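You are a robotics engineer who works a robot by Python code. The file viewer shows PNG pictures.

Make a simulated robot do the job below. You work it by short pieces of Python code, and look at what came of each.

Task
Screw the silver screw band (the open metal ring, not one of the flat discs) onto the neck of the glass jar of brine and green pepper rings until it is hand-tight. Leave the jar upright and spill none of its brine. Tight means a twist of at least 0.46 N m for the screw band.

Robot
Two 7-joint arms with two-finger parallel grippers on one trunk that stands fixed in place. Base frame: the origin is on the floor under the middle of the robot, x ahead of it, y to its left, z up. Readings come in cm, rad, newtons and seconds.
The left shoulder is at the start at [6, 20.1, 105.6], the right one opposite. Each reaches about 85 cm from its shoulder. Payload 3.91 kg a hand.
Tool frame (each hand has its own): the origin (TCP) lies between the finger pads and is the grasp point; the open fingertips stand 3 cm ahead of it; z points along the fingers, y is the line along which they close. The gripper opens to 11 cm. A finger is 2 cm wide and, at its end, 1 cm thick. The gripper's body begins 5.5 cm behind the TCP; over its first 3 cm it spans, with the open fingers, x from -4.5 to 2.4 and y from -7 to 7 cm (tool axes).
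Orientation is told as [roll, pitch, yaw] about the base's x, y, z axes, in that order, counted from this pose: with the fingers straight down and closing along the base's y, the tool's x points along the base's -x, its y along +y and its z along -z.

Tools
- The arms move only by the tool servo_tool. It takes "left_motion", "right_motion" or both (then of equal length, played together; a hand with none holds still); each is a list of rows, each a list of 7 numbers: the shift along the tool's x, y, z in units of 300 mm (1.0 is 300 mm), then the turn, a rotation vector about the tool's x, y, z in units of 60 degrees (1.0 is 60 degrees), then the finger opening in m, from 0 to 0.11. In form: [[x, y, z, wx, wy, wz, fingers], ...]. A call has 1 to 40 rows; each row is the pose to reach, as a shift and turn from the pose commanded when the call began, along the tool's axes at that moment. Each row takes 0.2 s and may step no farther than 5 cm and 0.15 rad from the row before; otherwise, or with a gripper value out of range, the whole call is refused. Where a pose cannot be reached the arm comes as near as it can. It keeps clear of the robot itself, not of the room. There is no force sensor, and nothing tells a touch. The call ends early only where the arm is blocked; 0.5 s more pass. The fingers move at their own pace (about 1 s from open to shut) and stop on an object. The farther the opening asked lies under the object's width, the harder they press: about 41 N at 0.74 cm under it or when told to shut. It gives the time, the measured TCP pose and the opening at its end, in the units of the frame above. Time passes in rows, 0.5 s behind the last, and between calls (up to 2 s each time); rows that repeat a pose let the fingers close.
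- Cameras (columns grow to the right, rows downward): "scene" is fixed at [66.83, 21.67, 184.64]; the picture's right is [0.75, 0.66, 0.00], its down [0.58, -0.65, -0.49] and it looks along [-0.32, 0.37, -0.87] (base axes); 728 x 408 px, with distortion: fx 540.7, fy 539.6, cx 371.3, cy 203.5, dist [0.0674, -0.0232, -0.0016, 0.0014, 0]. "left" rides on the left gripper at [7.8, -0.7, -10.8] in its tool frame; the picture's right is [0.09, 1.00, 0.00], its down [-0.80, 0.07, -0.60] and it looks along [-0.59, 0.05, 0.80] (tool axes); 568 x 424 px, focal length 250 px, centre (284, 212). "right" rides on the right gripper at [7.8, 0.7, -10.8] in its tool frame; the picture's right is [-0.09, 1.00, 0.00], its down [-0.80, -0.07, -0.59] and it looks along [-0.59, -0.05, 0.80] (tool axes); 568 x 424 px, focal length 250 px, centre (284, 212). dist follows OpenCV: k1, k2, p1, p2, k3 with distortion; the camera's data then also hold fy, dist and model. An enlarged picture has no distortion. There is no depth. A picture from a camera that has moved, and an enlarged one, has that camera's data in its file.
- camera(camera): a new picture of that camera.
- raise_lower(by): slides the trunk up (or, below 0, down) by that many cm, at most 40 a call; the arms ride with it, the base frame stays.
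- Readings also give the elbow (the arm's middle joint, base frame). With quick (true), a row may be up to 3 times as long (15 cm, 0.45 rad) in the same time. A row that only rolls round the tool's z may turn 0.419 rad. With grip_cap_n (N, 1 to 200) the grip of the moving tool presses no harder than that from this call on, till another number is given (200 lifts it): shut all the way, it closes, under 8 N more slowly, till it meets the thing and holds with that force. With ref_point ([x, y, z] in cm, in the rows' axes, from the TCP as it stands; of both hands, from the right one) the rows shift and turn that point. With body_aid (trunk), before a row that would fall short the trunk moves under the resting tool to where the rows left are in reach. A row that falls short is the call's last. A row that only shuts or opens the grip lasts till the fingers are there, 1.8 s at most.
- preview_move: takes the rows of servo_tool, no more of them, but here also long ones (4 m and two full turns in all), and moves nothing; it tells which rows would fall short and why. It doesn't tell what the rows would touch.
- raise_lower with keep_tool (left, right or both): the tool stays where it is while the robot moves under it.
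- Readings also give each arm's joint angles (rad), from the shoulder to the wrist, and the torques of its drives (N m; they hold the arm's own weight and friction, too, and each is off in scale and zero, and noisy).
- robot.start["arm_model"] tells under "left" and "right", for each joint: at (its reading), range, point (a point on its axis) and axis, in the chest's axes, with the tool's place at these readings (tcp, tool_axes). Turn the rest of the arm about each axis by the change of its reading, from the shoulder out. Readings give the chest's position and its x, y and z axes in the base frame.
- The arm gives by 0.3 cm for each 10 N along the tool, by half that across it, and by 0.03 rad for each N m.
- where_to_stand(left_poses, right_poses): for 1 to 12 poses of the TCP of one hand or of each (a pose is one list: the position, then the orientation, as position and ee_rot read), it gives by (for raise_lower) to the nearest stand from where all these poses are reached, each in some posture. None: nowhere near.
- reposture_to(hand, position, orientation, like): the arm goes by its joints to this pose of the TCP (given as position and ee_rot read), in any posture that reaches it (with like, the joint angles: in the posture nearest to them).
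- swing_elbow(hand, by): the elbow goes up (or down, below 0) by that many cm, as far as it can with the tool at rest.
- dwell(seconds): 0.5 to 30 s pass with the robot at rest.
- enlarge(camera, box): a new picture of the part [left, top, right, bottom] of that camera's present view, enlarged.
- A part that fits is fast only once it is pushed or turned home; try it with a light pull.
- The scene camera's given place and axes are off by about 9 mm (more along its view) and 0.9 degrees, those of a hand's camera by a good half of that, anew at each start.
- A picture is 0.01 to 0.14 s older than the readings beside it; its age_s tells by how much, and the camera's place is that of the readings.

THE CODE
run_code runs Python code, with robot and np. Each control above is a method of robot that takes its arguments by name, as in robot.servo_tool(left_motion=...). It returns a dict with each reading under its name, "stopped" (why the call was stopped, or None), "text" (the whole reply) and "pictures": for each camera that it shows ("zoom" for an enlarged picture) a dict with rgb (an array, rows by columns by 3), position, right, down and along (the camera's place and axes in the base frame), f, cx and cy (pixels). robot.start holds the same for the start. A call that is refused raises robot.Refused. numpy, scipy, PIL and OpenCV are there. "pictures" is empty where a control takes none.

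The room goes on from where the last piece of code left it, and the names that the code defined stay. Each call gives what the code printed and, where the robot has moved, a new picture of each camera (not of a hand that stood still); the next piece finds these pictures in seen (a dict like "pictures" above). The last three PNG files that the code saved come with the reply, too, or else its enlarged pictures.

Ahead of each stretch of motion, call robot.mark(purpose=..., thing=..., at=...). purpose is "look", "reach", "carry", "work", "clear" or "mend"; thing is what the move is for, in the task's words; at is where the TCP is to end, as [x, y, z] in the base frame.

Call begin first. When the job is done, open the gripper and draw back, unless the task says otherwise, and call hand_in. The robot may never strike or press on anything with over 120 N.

Request:
begin()

```text
The code runs in /workdir/runs/start0.
time: 0.0
left_position: [31.76, 43.79, 120.25]
left_ee_rot: [-0.001, 0.001, -0.002]
left_opening: 11.0
left_joint angles: [0.365, -0.082, -0.003, 1.405, -0.328, 1.682, -0.428]
left_joint torques: [-1.0, -5.03, 1.46, -5.63, 0.02, 0.08, -0.05]
left_elbow: [3.35, 30.54, 137.87]
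right_position: [43.86, 8.53, 114.81]
right_ee_rot: [0.0, 0.001, 0.002]
right_opening: 10.99
right_joint angles: [-0.805, 0.721, -0.058, 1.084, -0.215, 1.581, 0.78]
right_joint torques: [-3.35, -12.42, 1.86, -7.34, 0.02, 0.16, -0.03]
right_elbow: [21.47, -13.72, 134.82]
trunk travel left (down, up): [-50.0, 9.0]
chest position: [0.15, 0.09, 105.67]
chest axes: [[1.0, 0.0004, -0.0013], [-0.0004, 1.0, -0.0012], [0.0013, 0.0012, 1.0]]
at 0 s; pictures: scene, right, left
```

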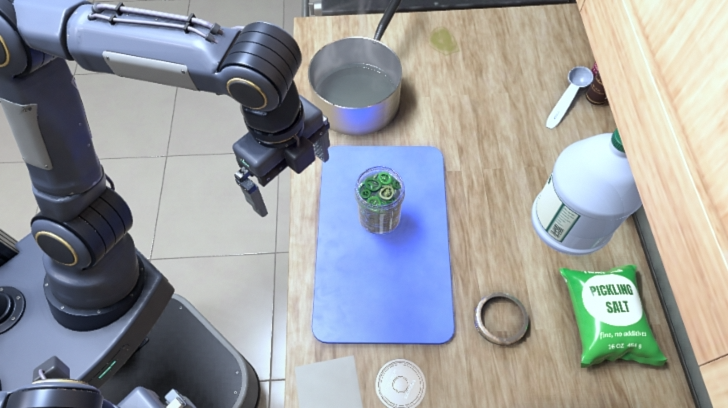

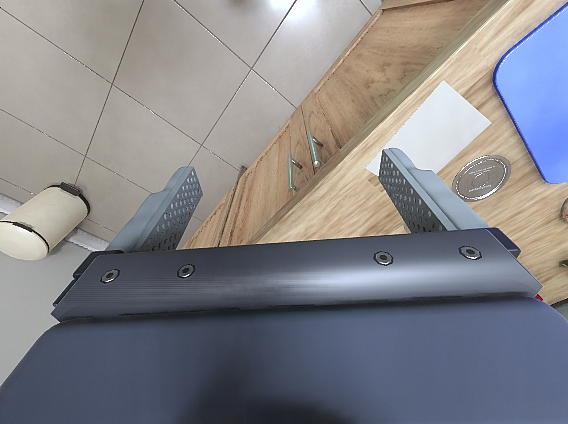

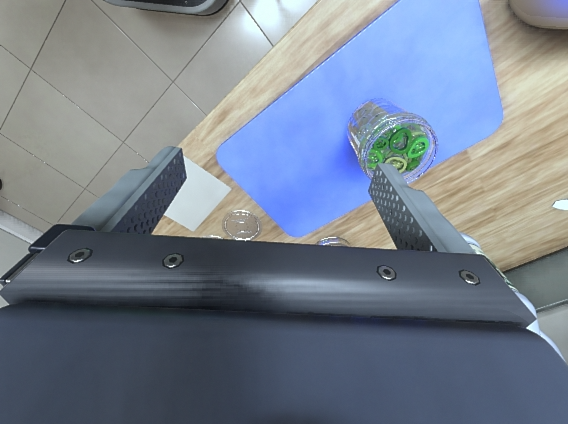

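```python
import json
print(robot.start.keys())
for k,p in robot.start['pictures'].items():
    print(k,{a:(b if a!='rgb' else b.shape) for a,b in p.items()})
print(robot.start['arm_model'])
from PIL import Image
Z={}
for name,box in dict(jar=[330,150,440,250],band=[455,275,555,360],disc=[280,340,440,408]).items():
    r=robot.enlarge(camera='scene',box=box)
    p=r['pictures']['zoom'];Z[name]=p
    print(name,{a:(b if a!='rgb' else b.shape) for a,b in p.items()})
    Image.fromarray(p['rgb']).save(name+'.png')
```

```text
dict_keys(['stopped', 'text', 'time', 'left_position', 'left_ee_rot', 'left_opening', 'left_joint angles', 'left_joint torques', 'left_elbow', 'right_position', 'right_ee_rot', 'right_opening', 'right_joint angles', 'right_joint torques', 'right_elbow', 'trunk travel left (down, up)', 'chest position', 'chest axes', 'pictures', 'arm_model'])
scene {'position': array([ 66.83,  21.67, 184.64]), 'right': array([0.7476, 0.6641, 0.    ]), 'down': array([ 0.5792, -0.652 , -0.4893]), 'along': array([-0.3249,  0.3658, -0.8721]), 'f': 540.7, 'cx': 371.3, 'cy': 203.5, 'fy': 539.6, 'dist': array([ 0.0674, -0.0232, -0.0016,  0.0014,  0.    ]), 'model': 'radial', 'age_s': 0.058, 'rgb': (408, 728, 3)}
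right {'position': array([ 35.89,   9.  , 125.51]), 'right': array([ 0.0882,  0.9961, -0.001 ]), 'down': array([ 0.8018, -0.0704,  0.5935]), 'along': array([ 0.5911, -0.0532, -0.8049]), 'f': 250.2, 'cx': 284.0, 'cy': 212.0, 'age_s': 0.031, 'rgb': (424, 568, 3)}
left {'position': array([ 24.  ,  43.19, 131.16]), 'right': array([-0.0892,  0.9961, -0.    ]), 'down': array([0.8007, 0.0717, 0.5948]), 'along': array([ 0.5925,  0.053 , -0.8039]), 'f': 250.2, 'cx': 284.0, 'cy': 212.0, 'age_s': 0.027, 'rgb': (424, 568, 3)}
{'left': {'at': [0.36477, -0.08238, -0.00384, 1.40482, -0.32795, 1.6818, -0.42743], 'range': [[-2.25147, 2.25147], [-1.46608, 2.05949], [-2.56563, 2.56563], [0.03491, 2.6529], [-2.86234, 2.86234], [-2.00713, 2.00713], [-3.00197, 3.00197]], 'point': [[5.88, 14.52, -15.07], [5.86, 20.02, 0.05], [5.06, 23.19, 9.65], [3.21, 30.6, 32.05], [12.24, 34.71, 33.17], [31.42, 43.46, 35.57], [31.43, 43.47, 28.57]], 'axis': [[-0.0013, 0.3418, 0.9398], [-0.3563, 0.8779, -0.3198], [0.0782, -0.313, -0.9465], [-0.3598, 0.8766, -0.3196], [-0.9041, -0.4122, -0.1128], [-0.4149, 0.9099, 0.0005], [-0.0016, -0.0013, 1.0]], 'slides': [False, False, False, False, False, False, False], 'tcp': [31.46, 43.48, 15.07], 'tool_axes': [[-1.0, -0.0004, -0.0016], [-0.0004, 1.0, 0.0013], [0.0016, 0.0013, -1.0]]}, 'right': {'at': [-0.80512, 0.721, -0.05707, 1.08385, -0.21398, 1.58179, 0.78086], 'range': [[-2.25147, 2.25147], [-1.46608, 2.05949], [-2.56563, 2.56563], [0.03491, 2.6529], [-2.86234, 2.86234], [-2.00713, 2.00713], [-3.00197, 3.00197]], 'point': [[5.88, -14.73, -15.11], [5.86, -20.26, 0.01], [10.48, -18.35, 8.83], [21.28, -13.89, 29.4], [28.36, -6.86, 29.53], [43.42, 8.08, 29.81], [43.43, 8.09, 22.81]], 'axis': [[0.0013, 0.344, -0.939], [-0.7213, 0.6507, 0.2374], [0.4563, 0.1885, 0.8697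], [-0.6904, 0.6916, 0.2123], [0.7097, 0.7044, 0.0131], [-0.7045, 0.7098, 0.0001], [0.0015, 0.0016, -1.0]], 'slides': [False, False, False, False, False, False, False], 'tcp': [43.45, 8.11, 9.31], 'tool_axes': [[-1.0, -0.0008, -0.0015], [-0.0008, 1.0, 0.0016], [0.0015, 0.0016, -1.0]]}}
jar {'position': array([ 66.83,  21.67, 184.64]), 'right': array([0.7476, 0.6641, 0.    ]), 'down': array([ 0.5792, -0.652 , -0.4893]), 'along': array([-0.3249,  0.3658, -0.8721]), 'f': 2206.0, 'cx': 308.3, 'cy': 218.5, 'age_s': 0.058, 'rgb': (409, 728, 3)}
band {'position': array([ 66.83,  21.67, 184.64]), 'right': array([0.7476, 0.6641, 0.    ]), 'down': array([ 0.5792, -0.652 , -0.4893]), 'along': array([-0.3249,  0.3658, -0.8721]), 'f': 2607.6, 'cx': -275.2, 'cy': -343.3, 'age_s': 0.058, 'rgb': (409, 728, 3)}
disc {'position': array([ 66.83,  21.67, 184.64]), 'right': array([0.7476, 0.6641, 0.    ]), 'down': array([ 0.5792, -0.652 , -0.4893]), 'along': array([-0.3249,  0.3658, -0.8721]), 'f': 2472.9, 'cx': 415.6, 'cy': -527.4, 'age_s': 0.058, 'rgb': (409, 728, 3)}
at 0 s; pictures: jar.png, band.png, disc.png
```

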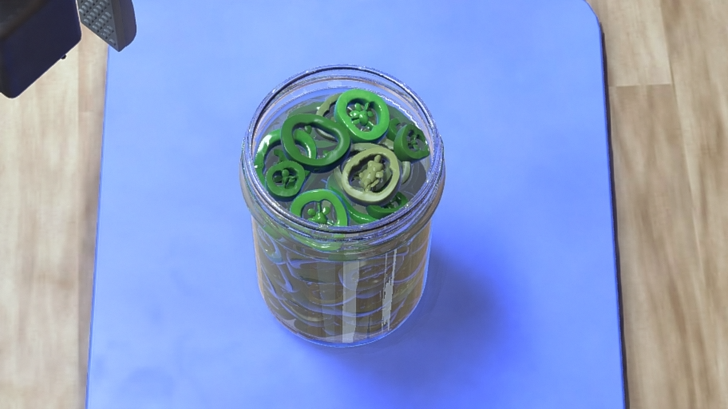

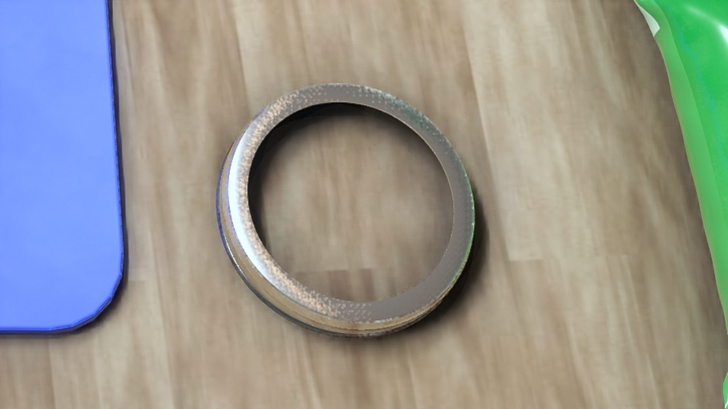

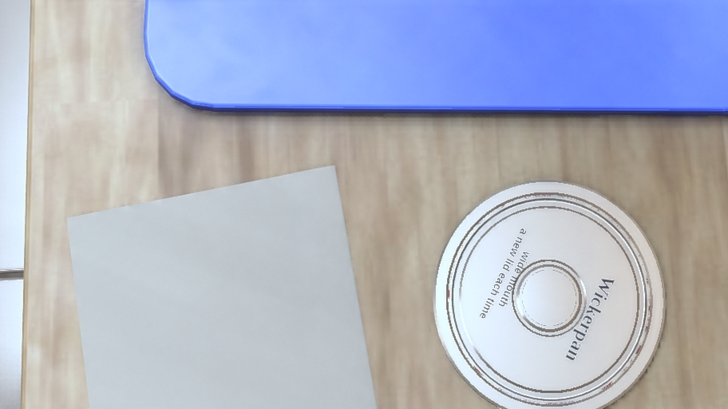

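```python
S0=robot.start['pictures']
for name,cam,box in [('ljar','left',[330,85,450,195]),('ldisc','left',[150,140,370,260]),('rdisc','right',[360,60,568,260])]:
    r=robot.enlarge(camera=cam,box=box)
    p=r['pictures']['zoom'];Z[name]=p
    print(name,{a:(b if a!='rgb' else b.shape) for a,b in p.items()})
    Image.fromarray(p['rgb']).save(name+'.png')
```

```text
ljar {'position': array([ 24.  ,  43.19, 131.16]), 'right': array([-0.0892,  0.9961, -0.    ]), 'down': array([0.8007, 0.0717, 0.5948]), 'along': array([ 0.5925,  0.053 , -0.8039]), 'f': 964.4, 'cx': -124.6, 'cy': 489.5, 'age_s': 0.027, 'rgb': (424, 568, 3)}
ldisc {'position': array([ 24.  ,  43.19, 131.16]), 'right': array([-0.0892,  0.9961, -0.    ]), 'down': array([0.8007, 0.0717, 0.5948]), 'along': array([ 0.5925,  0.053 , -0.8039]), 'f': 646.0, 'cx': 346.0, 'cy': 243.0, 'age_s': 0.027, 'rgb': (424, 568, 3)}
rdisc {'position': array([ 35.89,   9.  , 125.51]), 'right': array([ 0.0882,  0.9961, -0.001 ]), 'down': array([ 0.8018, -0.0704,  0.5935]), 'along': array([ 0.5911, -0.0532, -0.8049]), 'f': 530.4, 'cx': -34.1, 'cy': 322.2, 'age_s': 0.031, 'rgb': (424, 568, 3)}
at 0 s; pictures: ljar.png, ldisc.png, rdisc.png
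```

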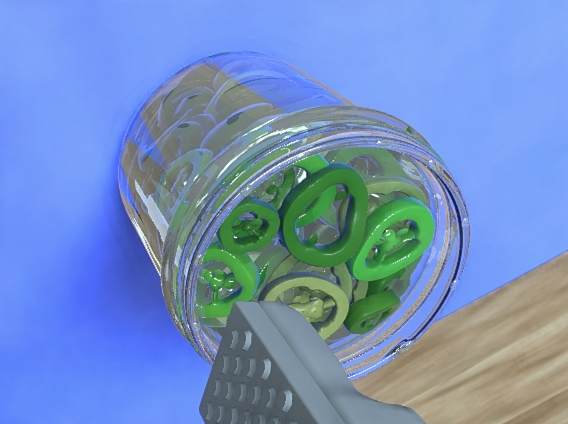

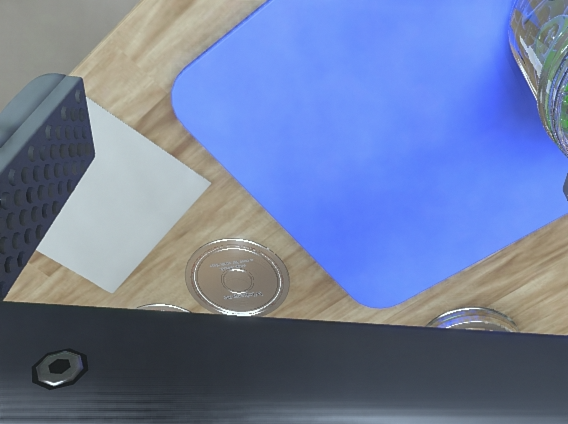

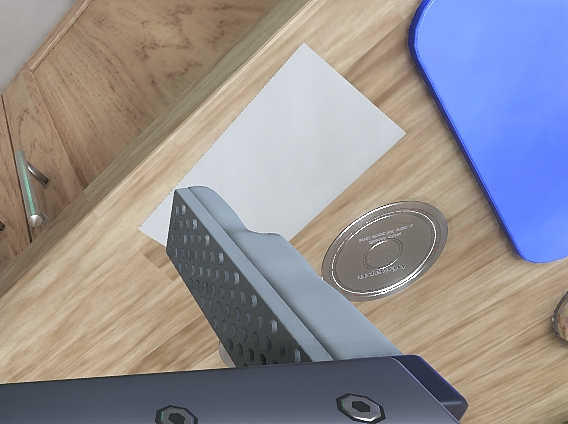

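```python
import cv2
def ray(p,u,v):
    if 'dist' in p:
        K=np.array([[p['f'],0,p['cx']],[0,p['fy'],p['cy']],[0,0,1]])
        x,y=cv2.undistortPoints(np.array([[[u,v]]],float),K,p['dist']).ravel()
    else:
        x=(u-p['cx'])/p['f'];y=(v-p['cy'])/p['f']
    d=p['along']+x*p['right']+y*p['down']
    return np.array(p['position'],float),d/np.linalg.norm(d)
def tri(obs):
    A=np.zeros((3,3));b=np.zeros(3);rs=[ray(*o) for o in obs]
    for o,d in rs:
        M=np.eye(3)-np.outer(d,d);A+=M;b+=M@o
    X=np.linalg.solve(A,b)
    return X.round(2),[round(float(np.linalg.norm((np.eye(3)-np.outer(d,d))@(X-o))),2) for o,d in rs]
def onz(p,u,v,z):
    o,d=ray(p,u,v);return o+d*(z-o[2])/d[2]
def proj(p,X):
    X=np.atleast_2d(X)-p['position']
    c=np.stack([X@p['right'],X@p['down'],X@p['along']],1)
    x=c[:,0]/c[:,2];y=c[:,1]/c[:,2]
    if 'dist' in p:
        K=np.array([[p['f'],0,p['cx']],[0,p['fy'],p['cy']],[0,0,1]])
        return cv2.projectPoints(c,np.zeros(3),np.zeros(3),K,p['dist'])[0].reshape(-1,2)
    return np.stack([p['cx']+p['f']*x,p['cy']+p['f']*y],1)
print('paper corner',tri([(Z['disc'],335,166),(Z['ldisc'],211,183),(Z['rdisc'],406,133)]))
print(' hands',tri([(Z['ldisc'],211,183),(Z['rdisc'],406,133)]))
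print('paper corner2',tri([(Z['disc'],68,217),(Z['rdisc'],304,42)]))
print('disc',tri([(Z['disc'],550,297),(Z['ldisc'],237,280),(Z['rdisc'],385,254)]))
print(' hands',tri([(Z['ldisc'],237,280),(Z['rdisc'],385,254)]))
print('pepper bright',tri([(Z['jar'],362,114),(Z['ljar'],393,238)]))
print('pepper small',tri([(Z['jar'],286,178),(Z['ljar'],248,225)]))
print('pepper dark',tri([(Z['jar'],315,140),(Z['ljar'],324,215)]))
```

```text
paper corner (array([49.11, 36.16, 90.93]), [0.61, 0.54, 0.35])
 hands (array([48.63, 35.72, 91.55]), [0.11, 0.11])
paper corner2 (array([43.04, 28.76, 89.77]), [0.0, 0.0])
disc (array([58.16, 37.98, 90.94]), [0.57, 0.58, 0.42])
 hands (array([57.34, 37.5 , 91.74]), [0.09, 0.09])
pepper bright (array([ 34.35,  61.37, 101.66]), [0.59, 0.59])
pepper small (array([ 34.19,  56.38, 102.28]), [0.64, 0.64])
pepper dark (array([ 33.76,  58.81, 101.92]), [0.64, 0.64])
at 0 s; pictures: none, as the robot has not moved
```

```python
from scipy.spatial.transform import Rotation as Rot
from scipy.optimize import least_squares
sc=S0['scene']
for n,(u,v,z) in dict(edge1=(293,20,91),edge2=(286,400,91),boardNL=(312,343,91.7),boardNR=(455,343,91.7),boardFL=(322,146,91.7),boardFR=(442,146,91.7),band=(503,318,92.6),jar_rim=(380,187,103),pot=(355,72,100),salt_l=(560,270,92),salt_l2=(582,365,92),jug_base=(570,215,91),jugcap=(622,140,118),cab1=(578,0,135),cab2=(700,365,135),back=(690,400,91)).items():
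    print(n,onz(sc,u,v,z).round(1))
R0=np.diag([-1.,1,-1])
def R_from_rpy(r): return Rot.from_euler('xyz',r).as_matrix()@R0
def rpy_from_R(R): return Rot.from_matrix(R@R0.T).as_euler('xyz')
def R_side(az,pitch):
    # fingers along azimuth az, tilted down by pitch, camera (tool x) up
    z=np.array([np.cos(az)*np.cos(pitch),np.sin(az)*np.cos(pitch),-np.sin(pitch)])
    y=np.array([np.sin(az),-np.cos(az),0]);x=np.cross(y,z)
    return np.stack([x,y,z],1)
print(R_side(1.2,0))
J=np.array([35.,59.])
for back in [0,1,2,3]:
  for azd in [70,78]:
    for pd in [0,10]:
        az=np.radians(azd);R=R_side(az,np.radians(pd))
        p=np.array([*J,97.5])-back*R[:,2]
        r=robot.where_to_stand(right_poses=[[*p,*rpy_from_R(R)]])
        print(back,azd,pd,r['text'])
```

```text
edge1 [-16.2  86.5  91. ]
edge2 [46.1 24.  91. ]
boardNL [42.9 33.3 91.7]
boardNR [61.2 49.6 91.7]
boardFL [15.3 64.1 91.7]
boardFR [34.1 80.8 91.7]
band [64.8 58.4 92.6]
jar_rim [ 35.3  59.4 103. ]
pot [ 12.   78.3 100. ]
salt_l [67.3 72.9 92. ]
salt_l2 [79.  60.7 92. ]
jug_base [62.5 84.6 91. ]
jugcap [ 62.7  82.5 118. ]
cab1 [ 48.2  83.1 135. ]
cab2 [ 80.9  49.5 135. ]
back [94.6 67.8 91. ]
[[ 0.          0.93203909  0.36235775]
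 [ 0.         -0.36235775  0.93203909]
 [ 1.          0.         -0.        ]]
solution.py:74: UserWarning: Gimbal lock detected. Setting third angle to zero since it is not possible to uniquely determine all angles.
0 70 0 by: None
0 70 10 by: None
0 78 0 by: None
0 78 10 by: None
1 70 0 by: None
1 70 10 by: None
1 78 0 by: None
1 78 10 by: None
2 70 0 by: None
2 70 10 by: None
2 78 0 by: None
2 78 10 by: None
3 70 0 by: 0.0
3 70 10 by: 0.0
3 78 0 by: 0.0
3 78 10 by: 0.0
at 0 s; pictures: scene
```

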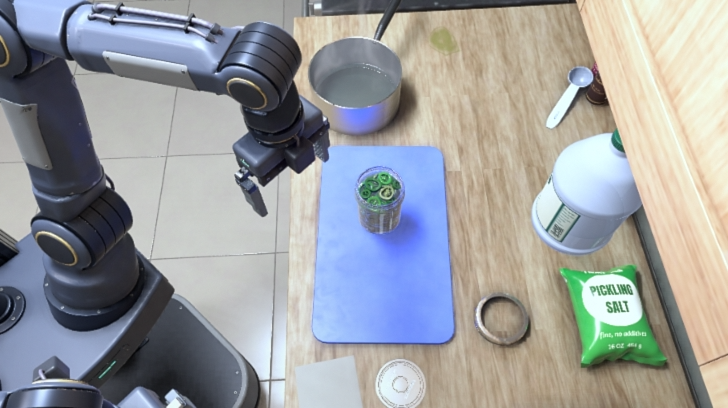

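```python
import warnings;warnings.filterwarnings('ignore')
AM=robot.start['arm_model']
CH=np.array(robot.start['chest position']);CA=np.array(robot.start['chest axes']).T
def fk(h,q,ch=None):
    m=AM[h];R=np.eye(3);t=np.zeros(3);pts=[]
    for i in range(7):
        a=np.array(m['axis'][i]);a/=np.linalg.norm(a);p=np.array(m['point'][i])
        pts.append(R@p+t)
        Ri=Rot.from_rotvec(a*(q[i]-m['at'][i])).as_matrix()
        t=R@(p-Ri@p)+t;R=R@Ri
    ch=CH if ch is None else ch
    P=CA@(R@np.array(m['tcp'])+t)+ch
    return P,CA@R@np.array(m['tool_axes']).T,np.array([CA@p+ch for p in pts])
for h in ['left','right']:
    P,R,pts=fk(h,robot.start[h+'_joint angles'])
    print(h,P,robot.start[h+'_position'],np.linalg.norm(pts[3]-pts[1]),np.linalg.norm(pts[5]-pts[3]),np.linalg.norm(P-pts[5]))
def ik(h,P,R,q0,ch=None,w=0.02):
    rg=np.array(AM[h]['range']);q0=np.clip(q0,rg[:,0]+1e-3,rg[:,1]-1e-3)
    def f(q):
        p,r,_=fk(h,q,ch)
        return np.r_[p-P,20*Rot.from_matrix(r@R.T).as_rotvec(),w*(q-q0)]
    s=least_squares(f,q0,bounds=(rg[:,0],rg[:,1]))
    return s.x,np.linalg.norm(s.fun[:6])
def row(P0,R0_,P,R,g):
    return [*(R0_.T@(np.array(P)-P0)/30),*(Rot.from_matrix(R0_.T@R).as_rotvec()/np.radians(60)),g]
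Pr=np.array(robot.start['right_position']);Rr=R_from_rpy(robot.start['right_ee_rot'])
Pl=np.array(robot.start['left_position']);Rl=R_from_rpy(robot.start['left_ee_rot'])
for back in [0,1,2,3]:
    R=R_side(np.radians(70),np.radians(5));p=np.array([*J,97.5])-back*R[:,2]
    q,e=ik('right',p,R,np.array(robot.start['right_joint angles']))
    print(back,q.round(2),round(e,2),fk('right',q)[2][[3,5]].round(1))
    r=robot.preview_move(right_motion=[row(Pr,Rr,p-12*R[:,2],R,.11),row(Pr,Rr,p,R,.11)])
    print(r['text'])
```

```text
left [ 31.62476509  43.58027094 120.63617041] [31.76, 43.79, 120.25] 33.807717710068324 31.202196306618116 20.500080857376705
right [ 43.65717697   8.19301865 114.90225442] [43.86, 8.53, 114.81] 33.79540139217279 31.193457596725864 20.500075965742102
0 [-1.04  1.93  1.05  0.31 -0.08 -0.16  1.98] 0.0 [[ 22.    9.6 104. ]
 [ 28.   39.8  99.3]]
every row is in reach
1 [-0.97  1.89  1.01  0.47 -0.05 -0.25  1.97] 0.0 [[ 24.1   8.4 105. ]
 [ 27.7  38.9  99.4]]
every row is in reach
2 [-0.93  1.85  0.99  0.59 -0.04 -0.31  1.97] 0.0 [[ 25.5   7.4 105.7]
 [ 27.3  37.9  99.5]]
every row is in reach
3 [-0.89  1.83  0.98  0.69 -0.04 -0.36  1.97] 0.0 [[ 26.7   6.6 106.4]
 [ 27.   37.   99.5]]
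every row is in reach
at 0 s; pictures: scene
```

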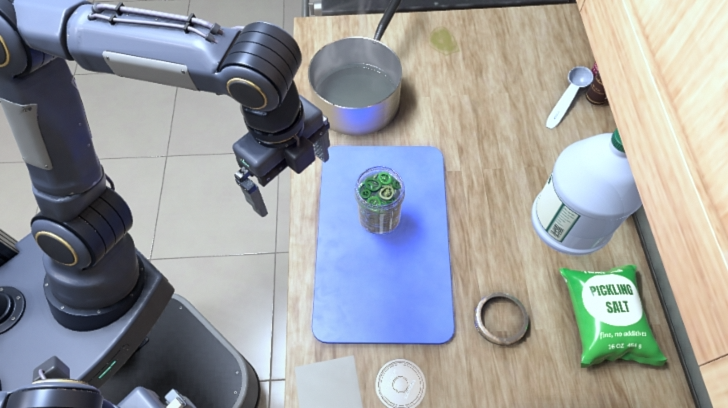

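```python
def R_top(az,t):
    z=np.array([np.sin(t)*np.cos(az),np.sin(t)*np.sin(az),-np.cos(t)])
    y=np.array([-np.sin(az),np.cos(az),0]);return np.stack([np.cross(y,z),y,z],1)
B=np.array([64.8,58.4,92.0])
print('band from hands', tri([(Z['ldisc'],475,309),(Z['band'],235,200)]))
for td in [0,10,14,18,22]:
    R=R_top(np.radians(33),np.radians(td));p=B-2.2*R[:,2]
    q,e=ik('left',p,R,np.array(robot.start['left_joint angles']))
    print(td,q.round(2),round(e,2),fk('left',q)[2][[3,5]].round(1).tolist())
    r=robot.preview_move(left_motion=[row(Pl,Rl,p-9*R[:,2],R,.11),row(Pl,Rl,p,R,.11)])
    print(r['text'])
for name,box in dict(jar6=[350,160,412,215]).items():
    r=robot.enlarge(camera='scene',box=box)
    p=r['pictures']['zoom'];Z[name]=p
    print(name,{a:(b if a!='rgb' else b.shape) for a,b in p.items()})
    Image.fromarray(p['rgb']).resize((1456,818),Image.LANCZOS).save(name+'.png')
```

```text
band from hands (array([61.14, 57.47, 88.97]), [0.42, 0.42])
0 [ 0.51  1.24  0.3   0.03 -0.6   1.54  0.01] 4.01 [[33.9, 38.6, 110.5], [60.0, 55.3, 114.1]]
left hand would fall short: row 1, 2 (row 1: joint 4 at its end (1 is at the shoulder); short by 10.0 cm and 0.14 rad; no clear posture reaches the last pose from here; it does with the tool turned by [0.279, -0.436, 0.0] rad about the base axes; with body_aid the robot looks for a place from which the rows are in reach)
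10 [ 0.51  1.24  0.1   0.03 -0.41  1.46  0.01] 1.24 [[33.9, 38.6, 110.6], [60.0, 55.3, 114.1]]
left hand would fall short: row 1, 2 (row 1: joint 4 at its end (1 is at the shoulder); short by 2.9 cm and 0.052 rad; no clear posture reaches the last pose from here; it does with the tool turned by [0.506, -0.105, 0.07] rad about the base axes; with body_aid the robot looks for a place from which the rows are in reach)
14 [ 0.51  1.24  0.02  0.03 -0.32  1.43  0.  ] 0.14 [[33.9, 38.5, 110.5], [60.0, 55.3, 114.0]]
every row is in reach
18 [ 0.5   1.07 -0.05  0.41 -0.28  1.17  0.06] 0.0 [[31.9, 39.1, 116.2], [58.9, 54.6, 113.6]]
every row is in reach
22 [ 0.49  0.98 -0.08  0.6  -0.28  1.    0.09] 0.0 [[30.8, 39.0, 118.8], [57.7, 53.8, 113.0]]
every row is in reach
jar6 {'position': array([ 66.83,  21.67, 184.64]), 'right': array([0.7476, 0.6641, 0.    ]), 'down': array([ 0.5792, -0.652 , -0.4893]), 'along': array([-0.3249,  0.3658, -0.8721]), 'f': 4011.7, 'cx': 291.8, 'cy': 323.2, 'age_s': 0.058, 'rgb': (409, 728, 3)}
at 0 s; pictures: scene, jar6.png
```

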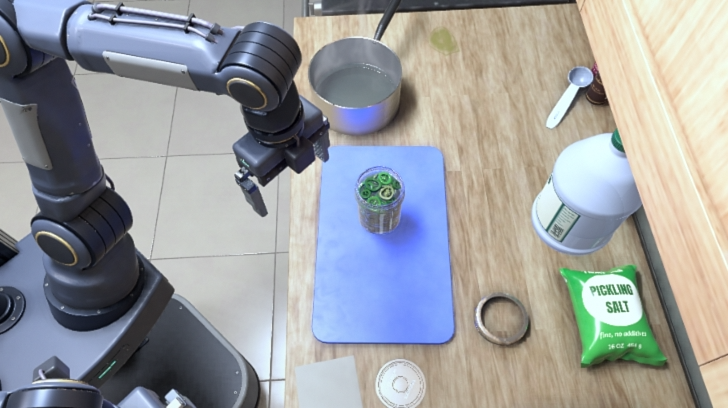

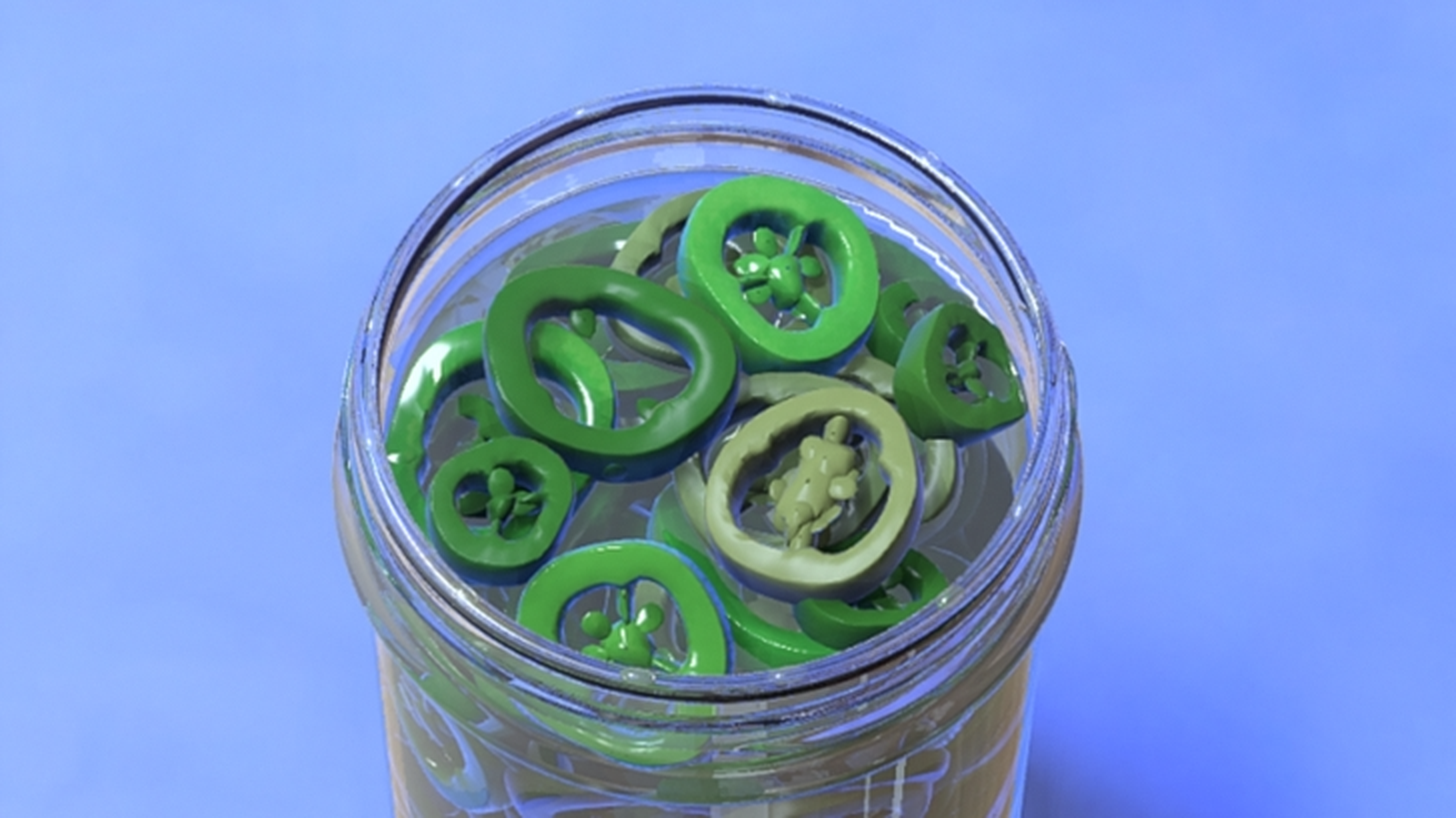

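```python
from scipy.interpolate import CubicSpline
from scipy.spatial.transform import RotationSpline, Slerp
CMD={'left':[Pl.copy(),Rl.copy(),0.11],'right':[Pr.copy(),Rr.copy(),0.11]}
LOG=[]
def ease(n,a=0.3):
    t=np.linspace(0,1,2001);v=np.minimum(1,np.minimum(t/a,(1-t)/a)+0.12);s=np.cumsum(v);s=(s-s[0])/(s[-1]-s[0])
    return np.interp(np.arange(1,n+1)/n,t,s)
def path(h,wps,n,g=None,a=0.3):
    P0,R0_,g0=CMD[h]
    Ps=np.array([P0]+[w[0] for w in wps]);Rs=Rot.from_matrix([R0_]+[w[1] for w in wps])
    d=[max(np.linalg.norm(Ps[i+1]-Ps[i]),25*(Rs[i].inv()*Rs[i+1]).magnitude(),1e-3) for i in range(len(wps))]
    u=np.r_[0,np.cumsum(d)];u/=u[-1]
    cs=CubicSpline(u,Ps,bc_type='natural');sl=Slerp(u,Rs)
    g=g0 if g is None else g
    return [(cs(s),sl(min(s,1)).as_matrix(),g) for s in ease(n,a)]
def rows(h,poses):
    P0,R0_,_=CMD[h];out=[];prev=None
    for P,R,g in poses:
        r=row(P0,R0_,P,R,g)
        out.append([float(x) for x in r])
    return out
def steps(h,poses):
    Ps=[CMD[h][0]]+[p[0] for p in poses];Rs=[CMD[h][1]]+[p[1] for p in poses]
    return max(np.linalg.norm(Ps[i+1]-Ps[i]) for i in range(len(poses))),max(Rot.from_matrix(Rs[i].T@Rs[i+1]).magnitude() for i in range(len(poses)))
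def show(r,hs=('left','right')):
    for h in hs:
        P=np.array(r[h+'_position']);R=R_from_rpy(r[h+'_ee_rot'])
        print(h,'pos',P,'err',(P-CMD[h][0]).round(2),'roterr',Rot.from_matrix(R@CMD[h][1].T).as_rotvec().round(4),'open',r[h+'_opening'],'\n  q',r[h+'_joint angles'],'\n  tau',r[h+'_joint torques'],'elbow',r[h+'_elbow'])
    print('t',r['time'],'stopped',r['stopped'],'chest',r.get('chest position'))
def go(left=None,right=None,**kw):
    a={}
    if left is not None:a['left_motion']=rows('left',left)
    if right is not None:a['right_motion']=rows('right',right)
    r=robot.servo_tool(**a,**kw)
    if left is not None:CMD['left']=list(left[-1])
    if right is not None:CMD['right']=list(right[-1])
    LOG.append(r);return r
def prev(left=None,right=None):
    a={}
    if left is not None:a['left_motion']=rows('left',left);print('steps',steps('left',left))
    if right is not None:a['right_motion']=rows('right',right);print('steps',steps('right',right))
    t=robot.preview_move(**a)['text'];print(t);return 'every row is in reach' in t
Rg=R_top(np.radians(33),np.radians(18))
pre=B-(2.2+8)*Rg[:,2]
pl=path('left',[(np.array([48.,50.5,114.]),R_top(np.radians(18),np.radians(10))),(pre,Rg)],14)
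if prev(left=pl):
    robot.mark(purpose='reach',thing='silver screw band',at=[float(x) for x in pre])
    r=go(left=pl);show(r);print(r['text'])
```

```text
steps (np.float64(3.582091391108553), 0.06921772419074866)
every row is in reach
left pos [ 62.23  56.79 101.91] err [0.07 0.11 0.21] roterr [0.0026 0.003  0.0033] open 11.0 
  q [0.435, 0.873, -0.11, 0.552, -0.248, 1.237, 0.072] 
  tau [-4.23, -13.8, 0.37, -5.92, -0.04, -0.35, -0.02] elbow [29.71, 37.61, 122.08]
right pos [ 43.83   8.51 114.84] err [-0.03 -0.02  0.03] roterr [-0.002 -0.     0.   ] open 10.99 
  q [-0.808, 0.717, -0.058, 1.087, -0.215, 1.583, 0.782] 
  tau [-3.2, -12.63, 2.12, -7.03, 0.0, 0.23, 0.02] elbow [21.39, -14.12, 135.07]
t 3.3 stopped None chest [0.34, 0.22, 105.5]
time: 3.3
left_position: [62.23, 56.79, 101.91]
left_ee_rot: [0.004, -0.313, 0.578]
left_opening: 11.0
left_joint angles: [0.435, 0.873, -0.11, 0.552, -0.248, 1.237, 0.072]
left_joint torques: [-4.23, -13.8, 0.37, -5.92, -0.04, -0.35, -0.02]
left_elbow: [29.71, 37.61, 122.08]
right_position: [43.83, 8.51, 114.84]
right_ee_rot: [-0.002, 0.001, 0.002]
right_opening: 10.99
right_joint angles: [-0.808, 0.717, -0.058, 1.087, -0.215, 1.583, 0.782]
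right_joint torques: [-3.2, -12.63, 2.12, -7.03, 0.0, 0.23, 0.02]
right_elbow: [21.39, -14.12, 135.07]
left joints allow a turn about the tool's z of: [3.142, -2.967]
trunk travel left (down, up): [-50.0, 9.0]
chest position: [0.34, 0.22, 105.5]
chest axes: [[1.0, 0.0, -0.0024], [0.0, 1.0, -0.0015], [0.0024, 0.0015, 1.0]]
at 3 s; pictures: scene, left
```

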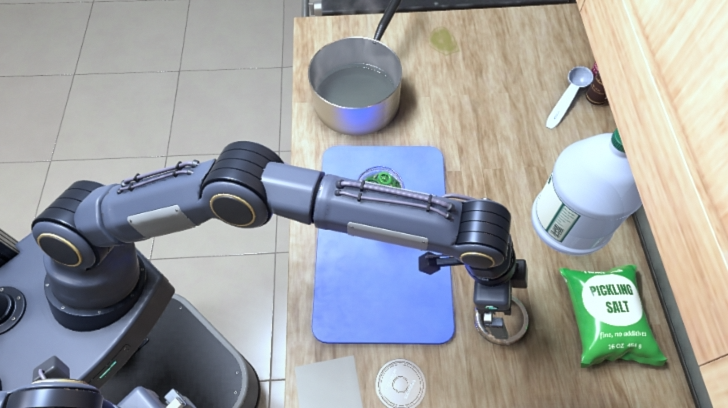

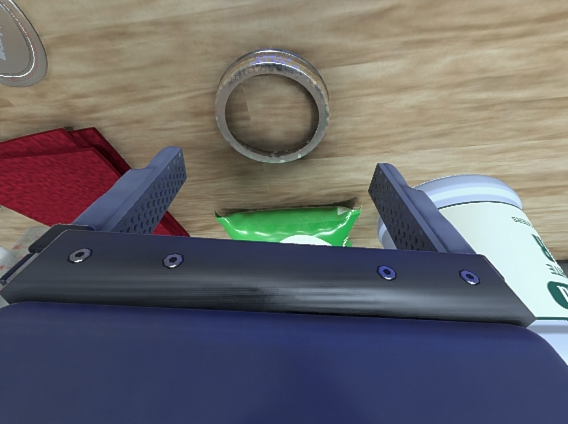

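```python
S1=dict(seen);r1=r
def zoom(name,cam,box,scale=2):
    r=robot.enlarge(camera=cam,box=box)
    p=r['pictures']['zoom'];Z[name]=p
    print(name,{a:(b if a!='rgb' else b.shape) for a,b in p.items()})
    im=Image.fromarray(p['rgb']);im.resize((im.width*scale,im.height*scale),Image.LANCZOS).save(name+'.png')
    return p
zoom('lband','left',[190,40,356,170])
zoom('lf1','left',[130,130,230,210])
zoom('lf2','left',[345,145,445,225])
print(proj(S1['left'],[B+[0,0,.6]]))
Pm=np.array(r['left_position']);Rm=R_from_rpy(r['left_ee_rot'])
print(proj(S1['left'],[Pm+Rm@np.array([x,y,3]) for y in(-5.5,5.5) for x in (1,-1)]))
```

```text
lband {'position': array([ 53.59,  50.41, 109.89]), 'right': array([-0.6147,  0.7884, -0.0252]), 'down': array([0.4482, 0.3753, 0.8113]), 'along': array([ 0.6491,  0.4874, -0.584 ]), 'f': 816.1, 'cx': 319.9, 'cy': 561.0, 'age_s': 0.025, 'rgb': (424, 568, 3)}
lf1 {'position': array([ 53.59,  50.41, 109.89]), 'right': array([-0.6147,  0.7884, -0.0252]), 'down': array([0.4482, 0.3753, 0.8113]), 'along': array([ 0.6491,  0.4874, -0.584 ]), 'f': 1326.1, 'cx': 835.2, 'cy': 434.6, 'age_s': 0.025, 'rgb': (424, 568, 3)}
lf2 {'position': array([ 53.59,  50.41, 109.89]), 'right': array([-0.6147,  0.7884, -0.0252]), 'down': array([0.4482, 0.3753, 0.8113]), 'along': array([ 0.6491,  0.4874, -0.584 ]), 'f': 1326.1, 'cx': -304.3, 'cy': 355.1, 'age_s': 0.025, 'rgb': (424, 568, 3)}
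[[282.16758864 141.36354947]]
[[192.3938934  158.64336656]
 [196.38664023 187.47377524]
 [372.78146106 173.32428583]
 [363.84936222 200.1548915 ]]
at 3 s; pictures: lband.png, lf1.png, lf2.png
```

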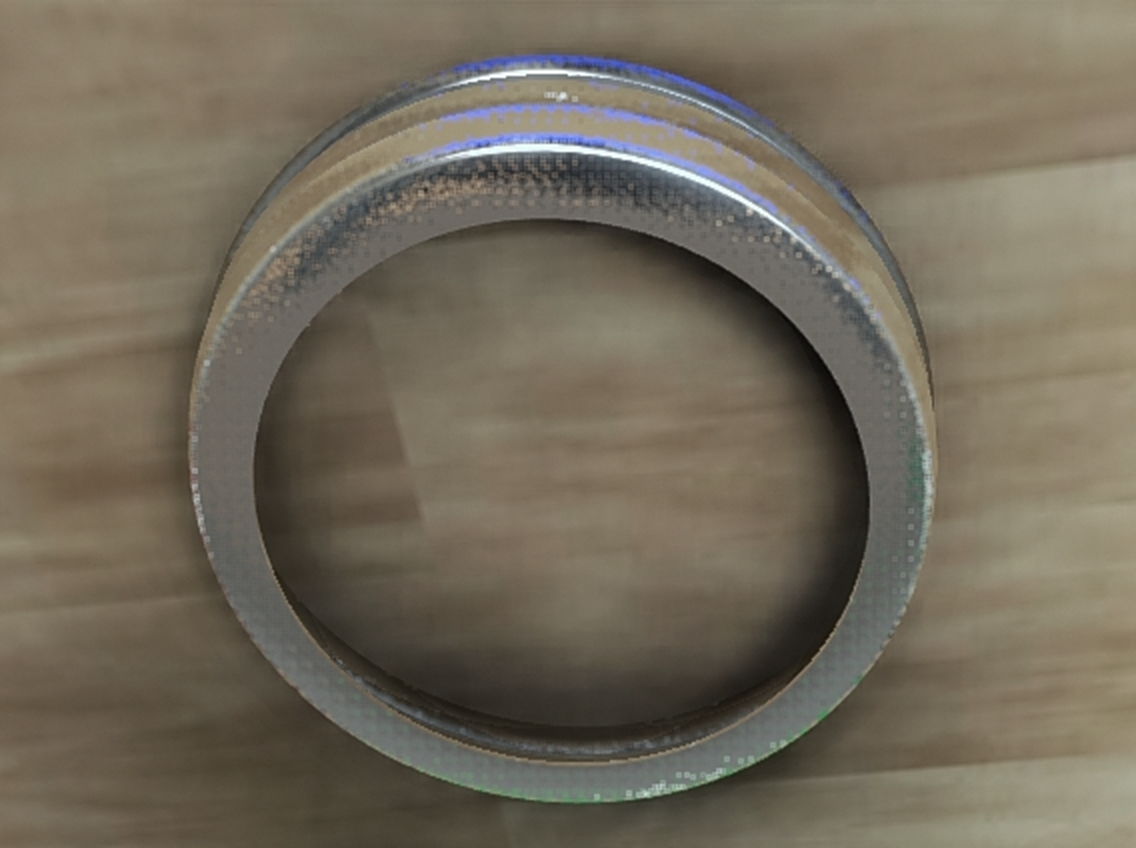

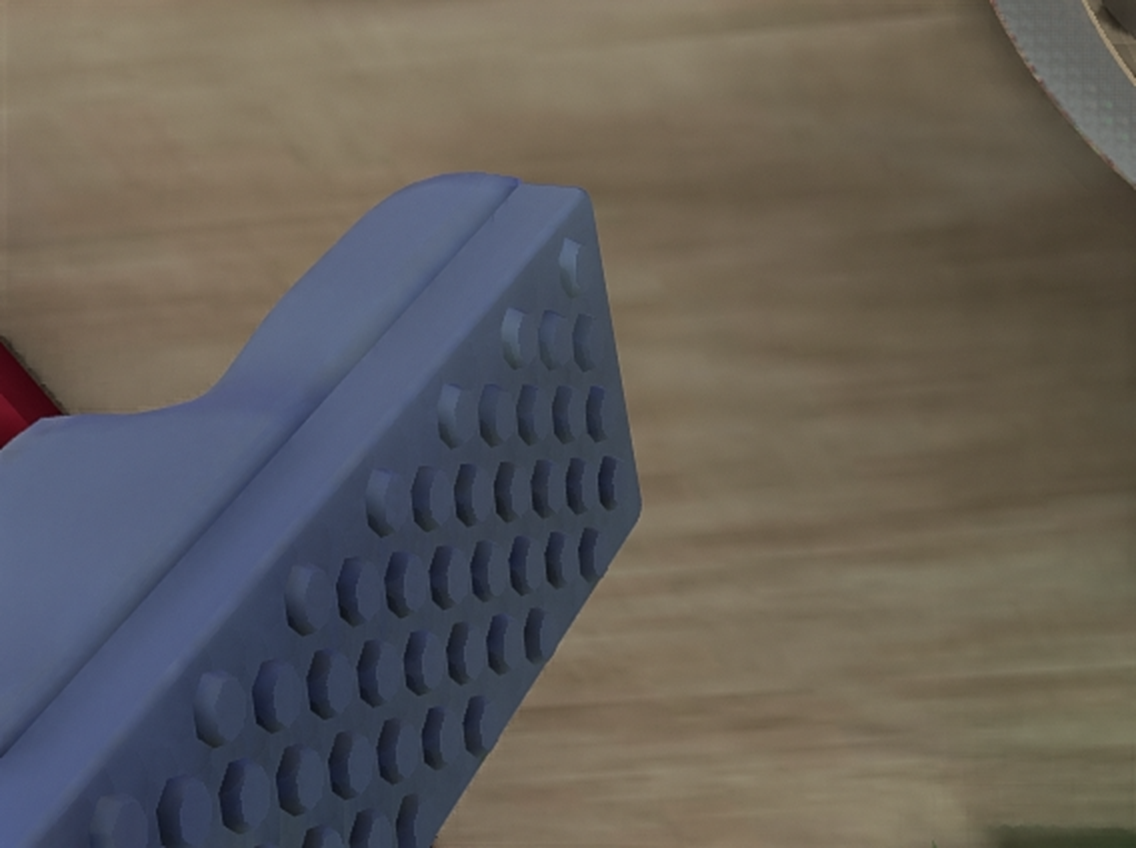

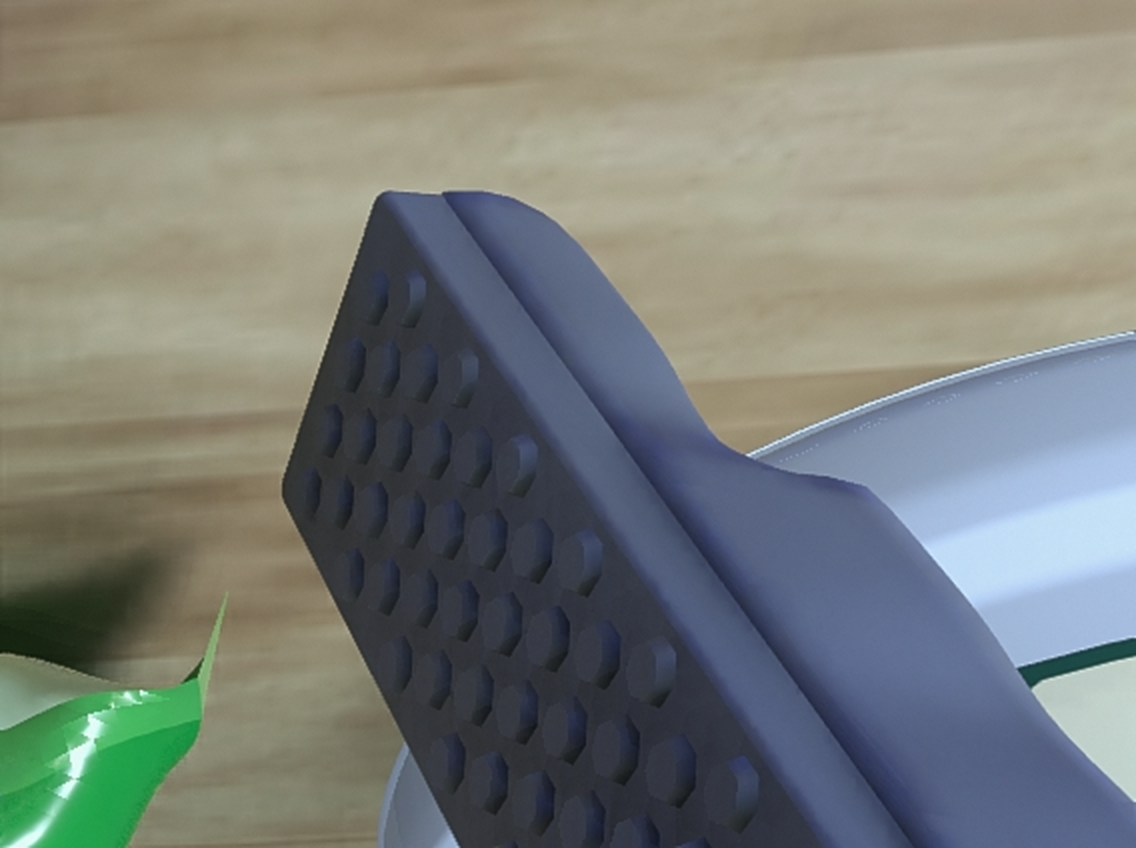

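```python
def zq(name,cam,box):
    Z[name]=robot.enlarge(camera=cam,box=box)['pictures']['zoom'];return Z[name]
zq('l1a','left',[0,0,200,150]);zq('l1b','left',[340,0,568,170]);zq('l1c','left',[150,0,420,202])
zq('s1a','scene',[410,310,590,408]);zq('s1b','scene',[470,170,650,290]);zq('s1c','scene',[280,320,460,408])
zq('r0b','right',[440,130,568,310]);zq('r0c','right',[400,0,568,140])
def ortho(p,z,x0=35,x1=85,y0=20,y1=85,s=12):
    xs,ys=np.meshgrid(np.arange(x0,x1,1/s),np.arange(y0,y1,1/s))
    uv=proj(p,np.stack([xs.ravel(),ys.ravel(),np.full(xs.size,z)],1)).reshape(*xs.shape,2).astype(np.float32)
    return cv2.remap(p['rgb'],uv[...,0],uv[...,1],cv2.INTER_LINEAR)
ims=[ortho(p,91.3) for p in (S0['scene'],S0['left'],S0['right'],S1['left'])]
Image.fromarray(np.vstack([np.hstack(ims[:2]),np.hstack(ims[2:])])).save('o.png')
Image.fromarray(Z['l1a']['rgb']).save('a.png');Image.fromarray(Z['r0b']['rgb']).save('b.png')
```

```text
at 3 s; pictures: o.png, a.png, b.png
```

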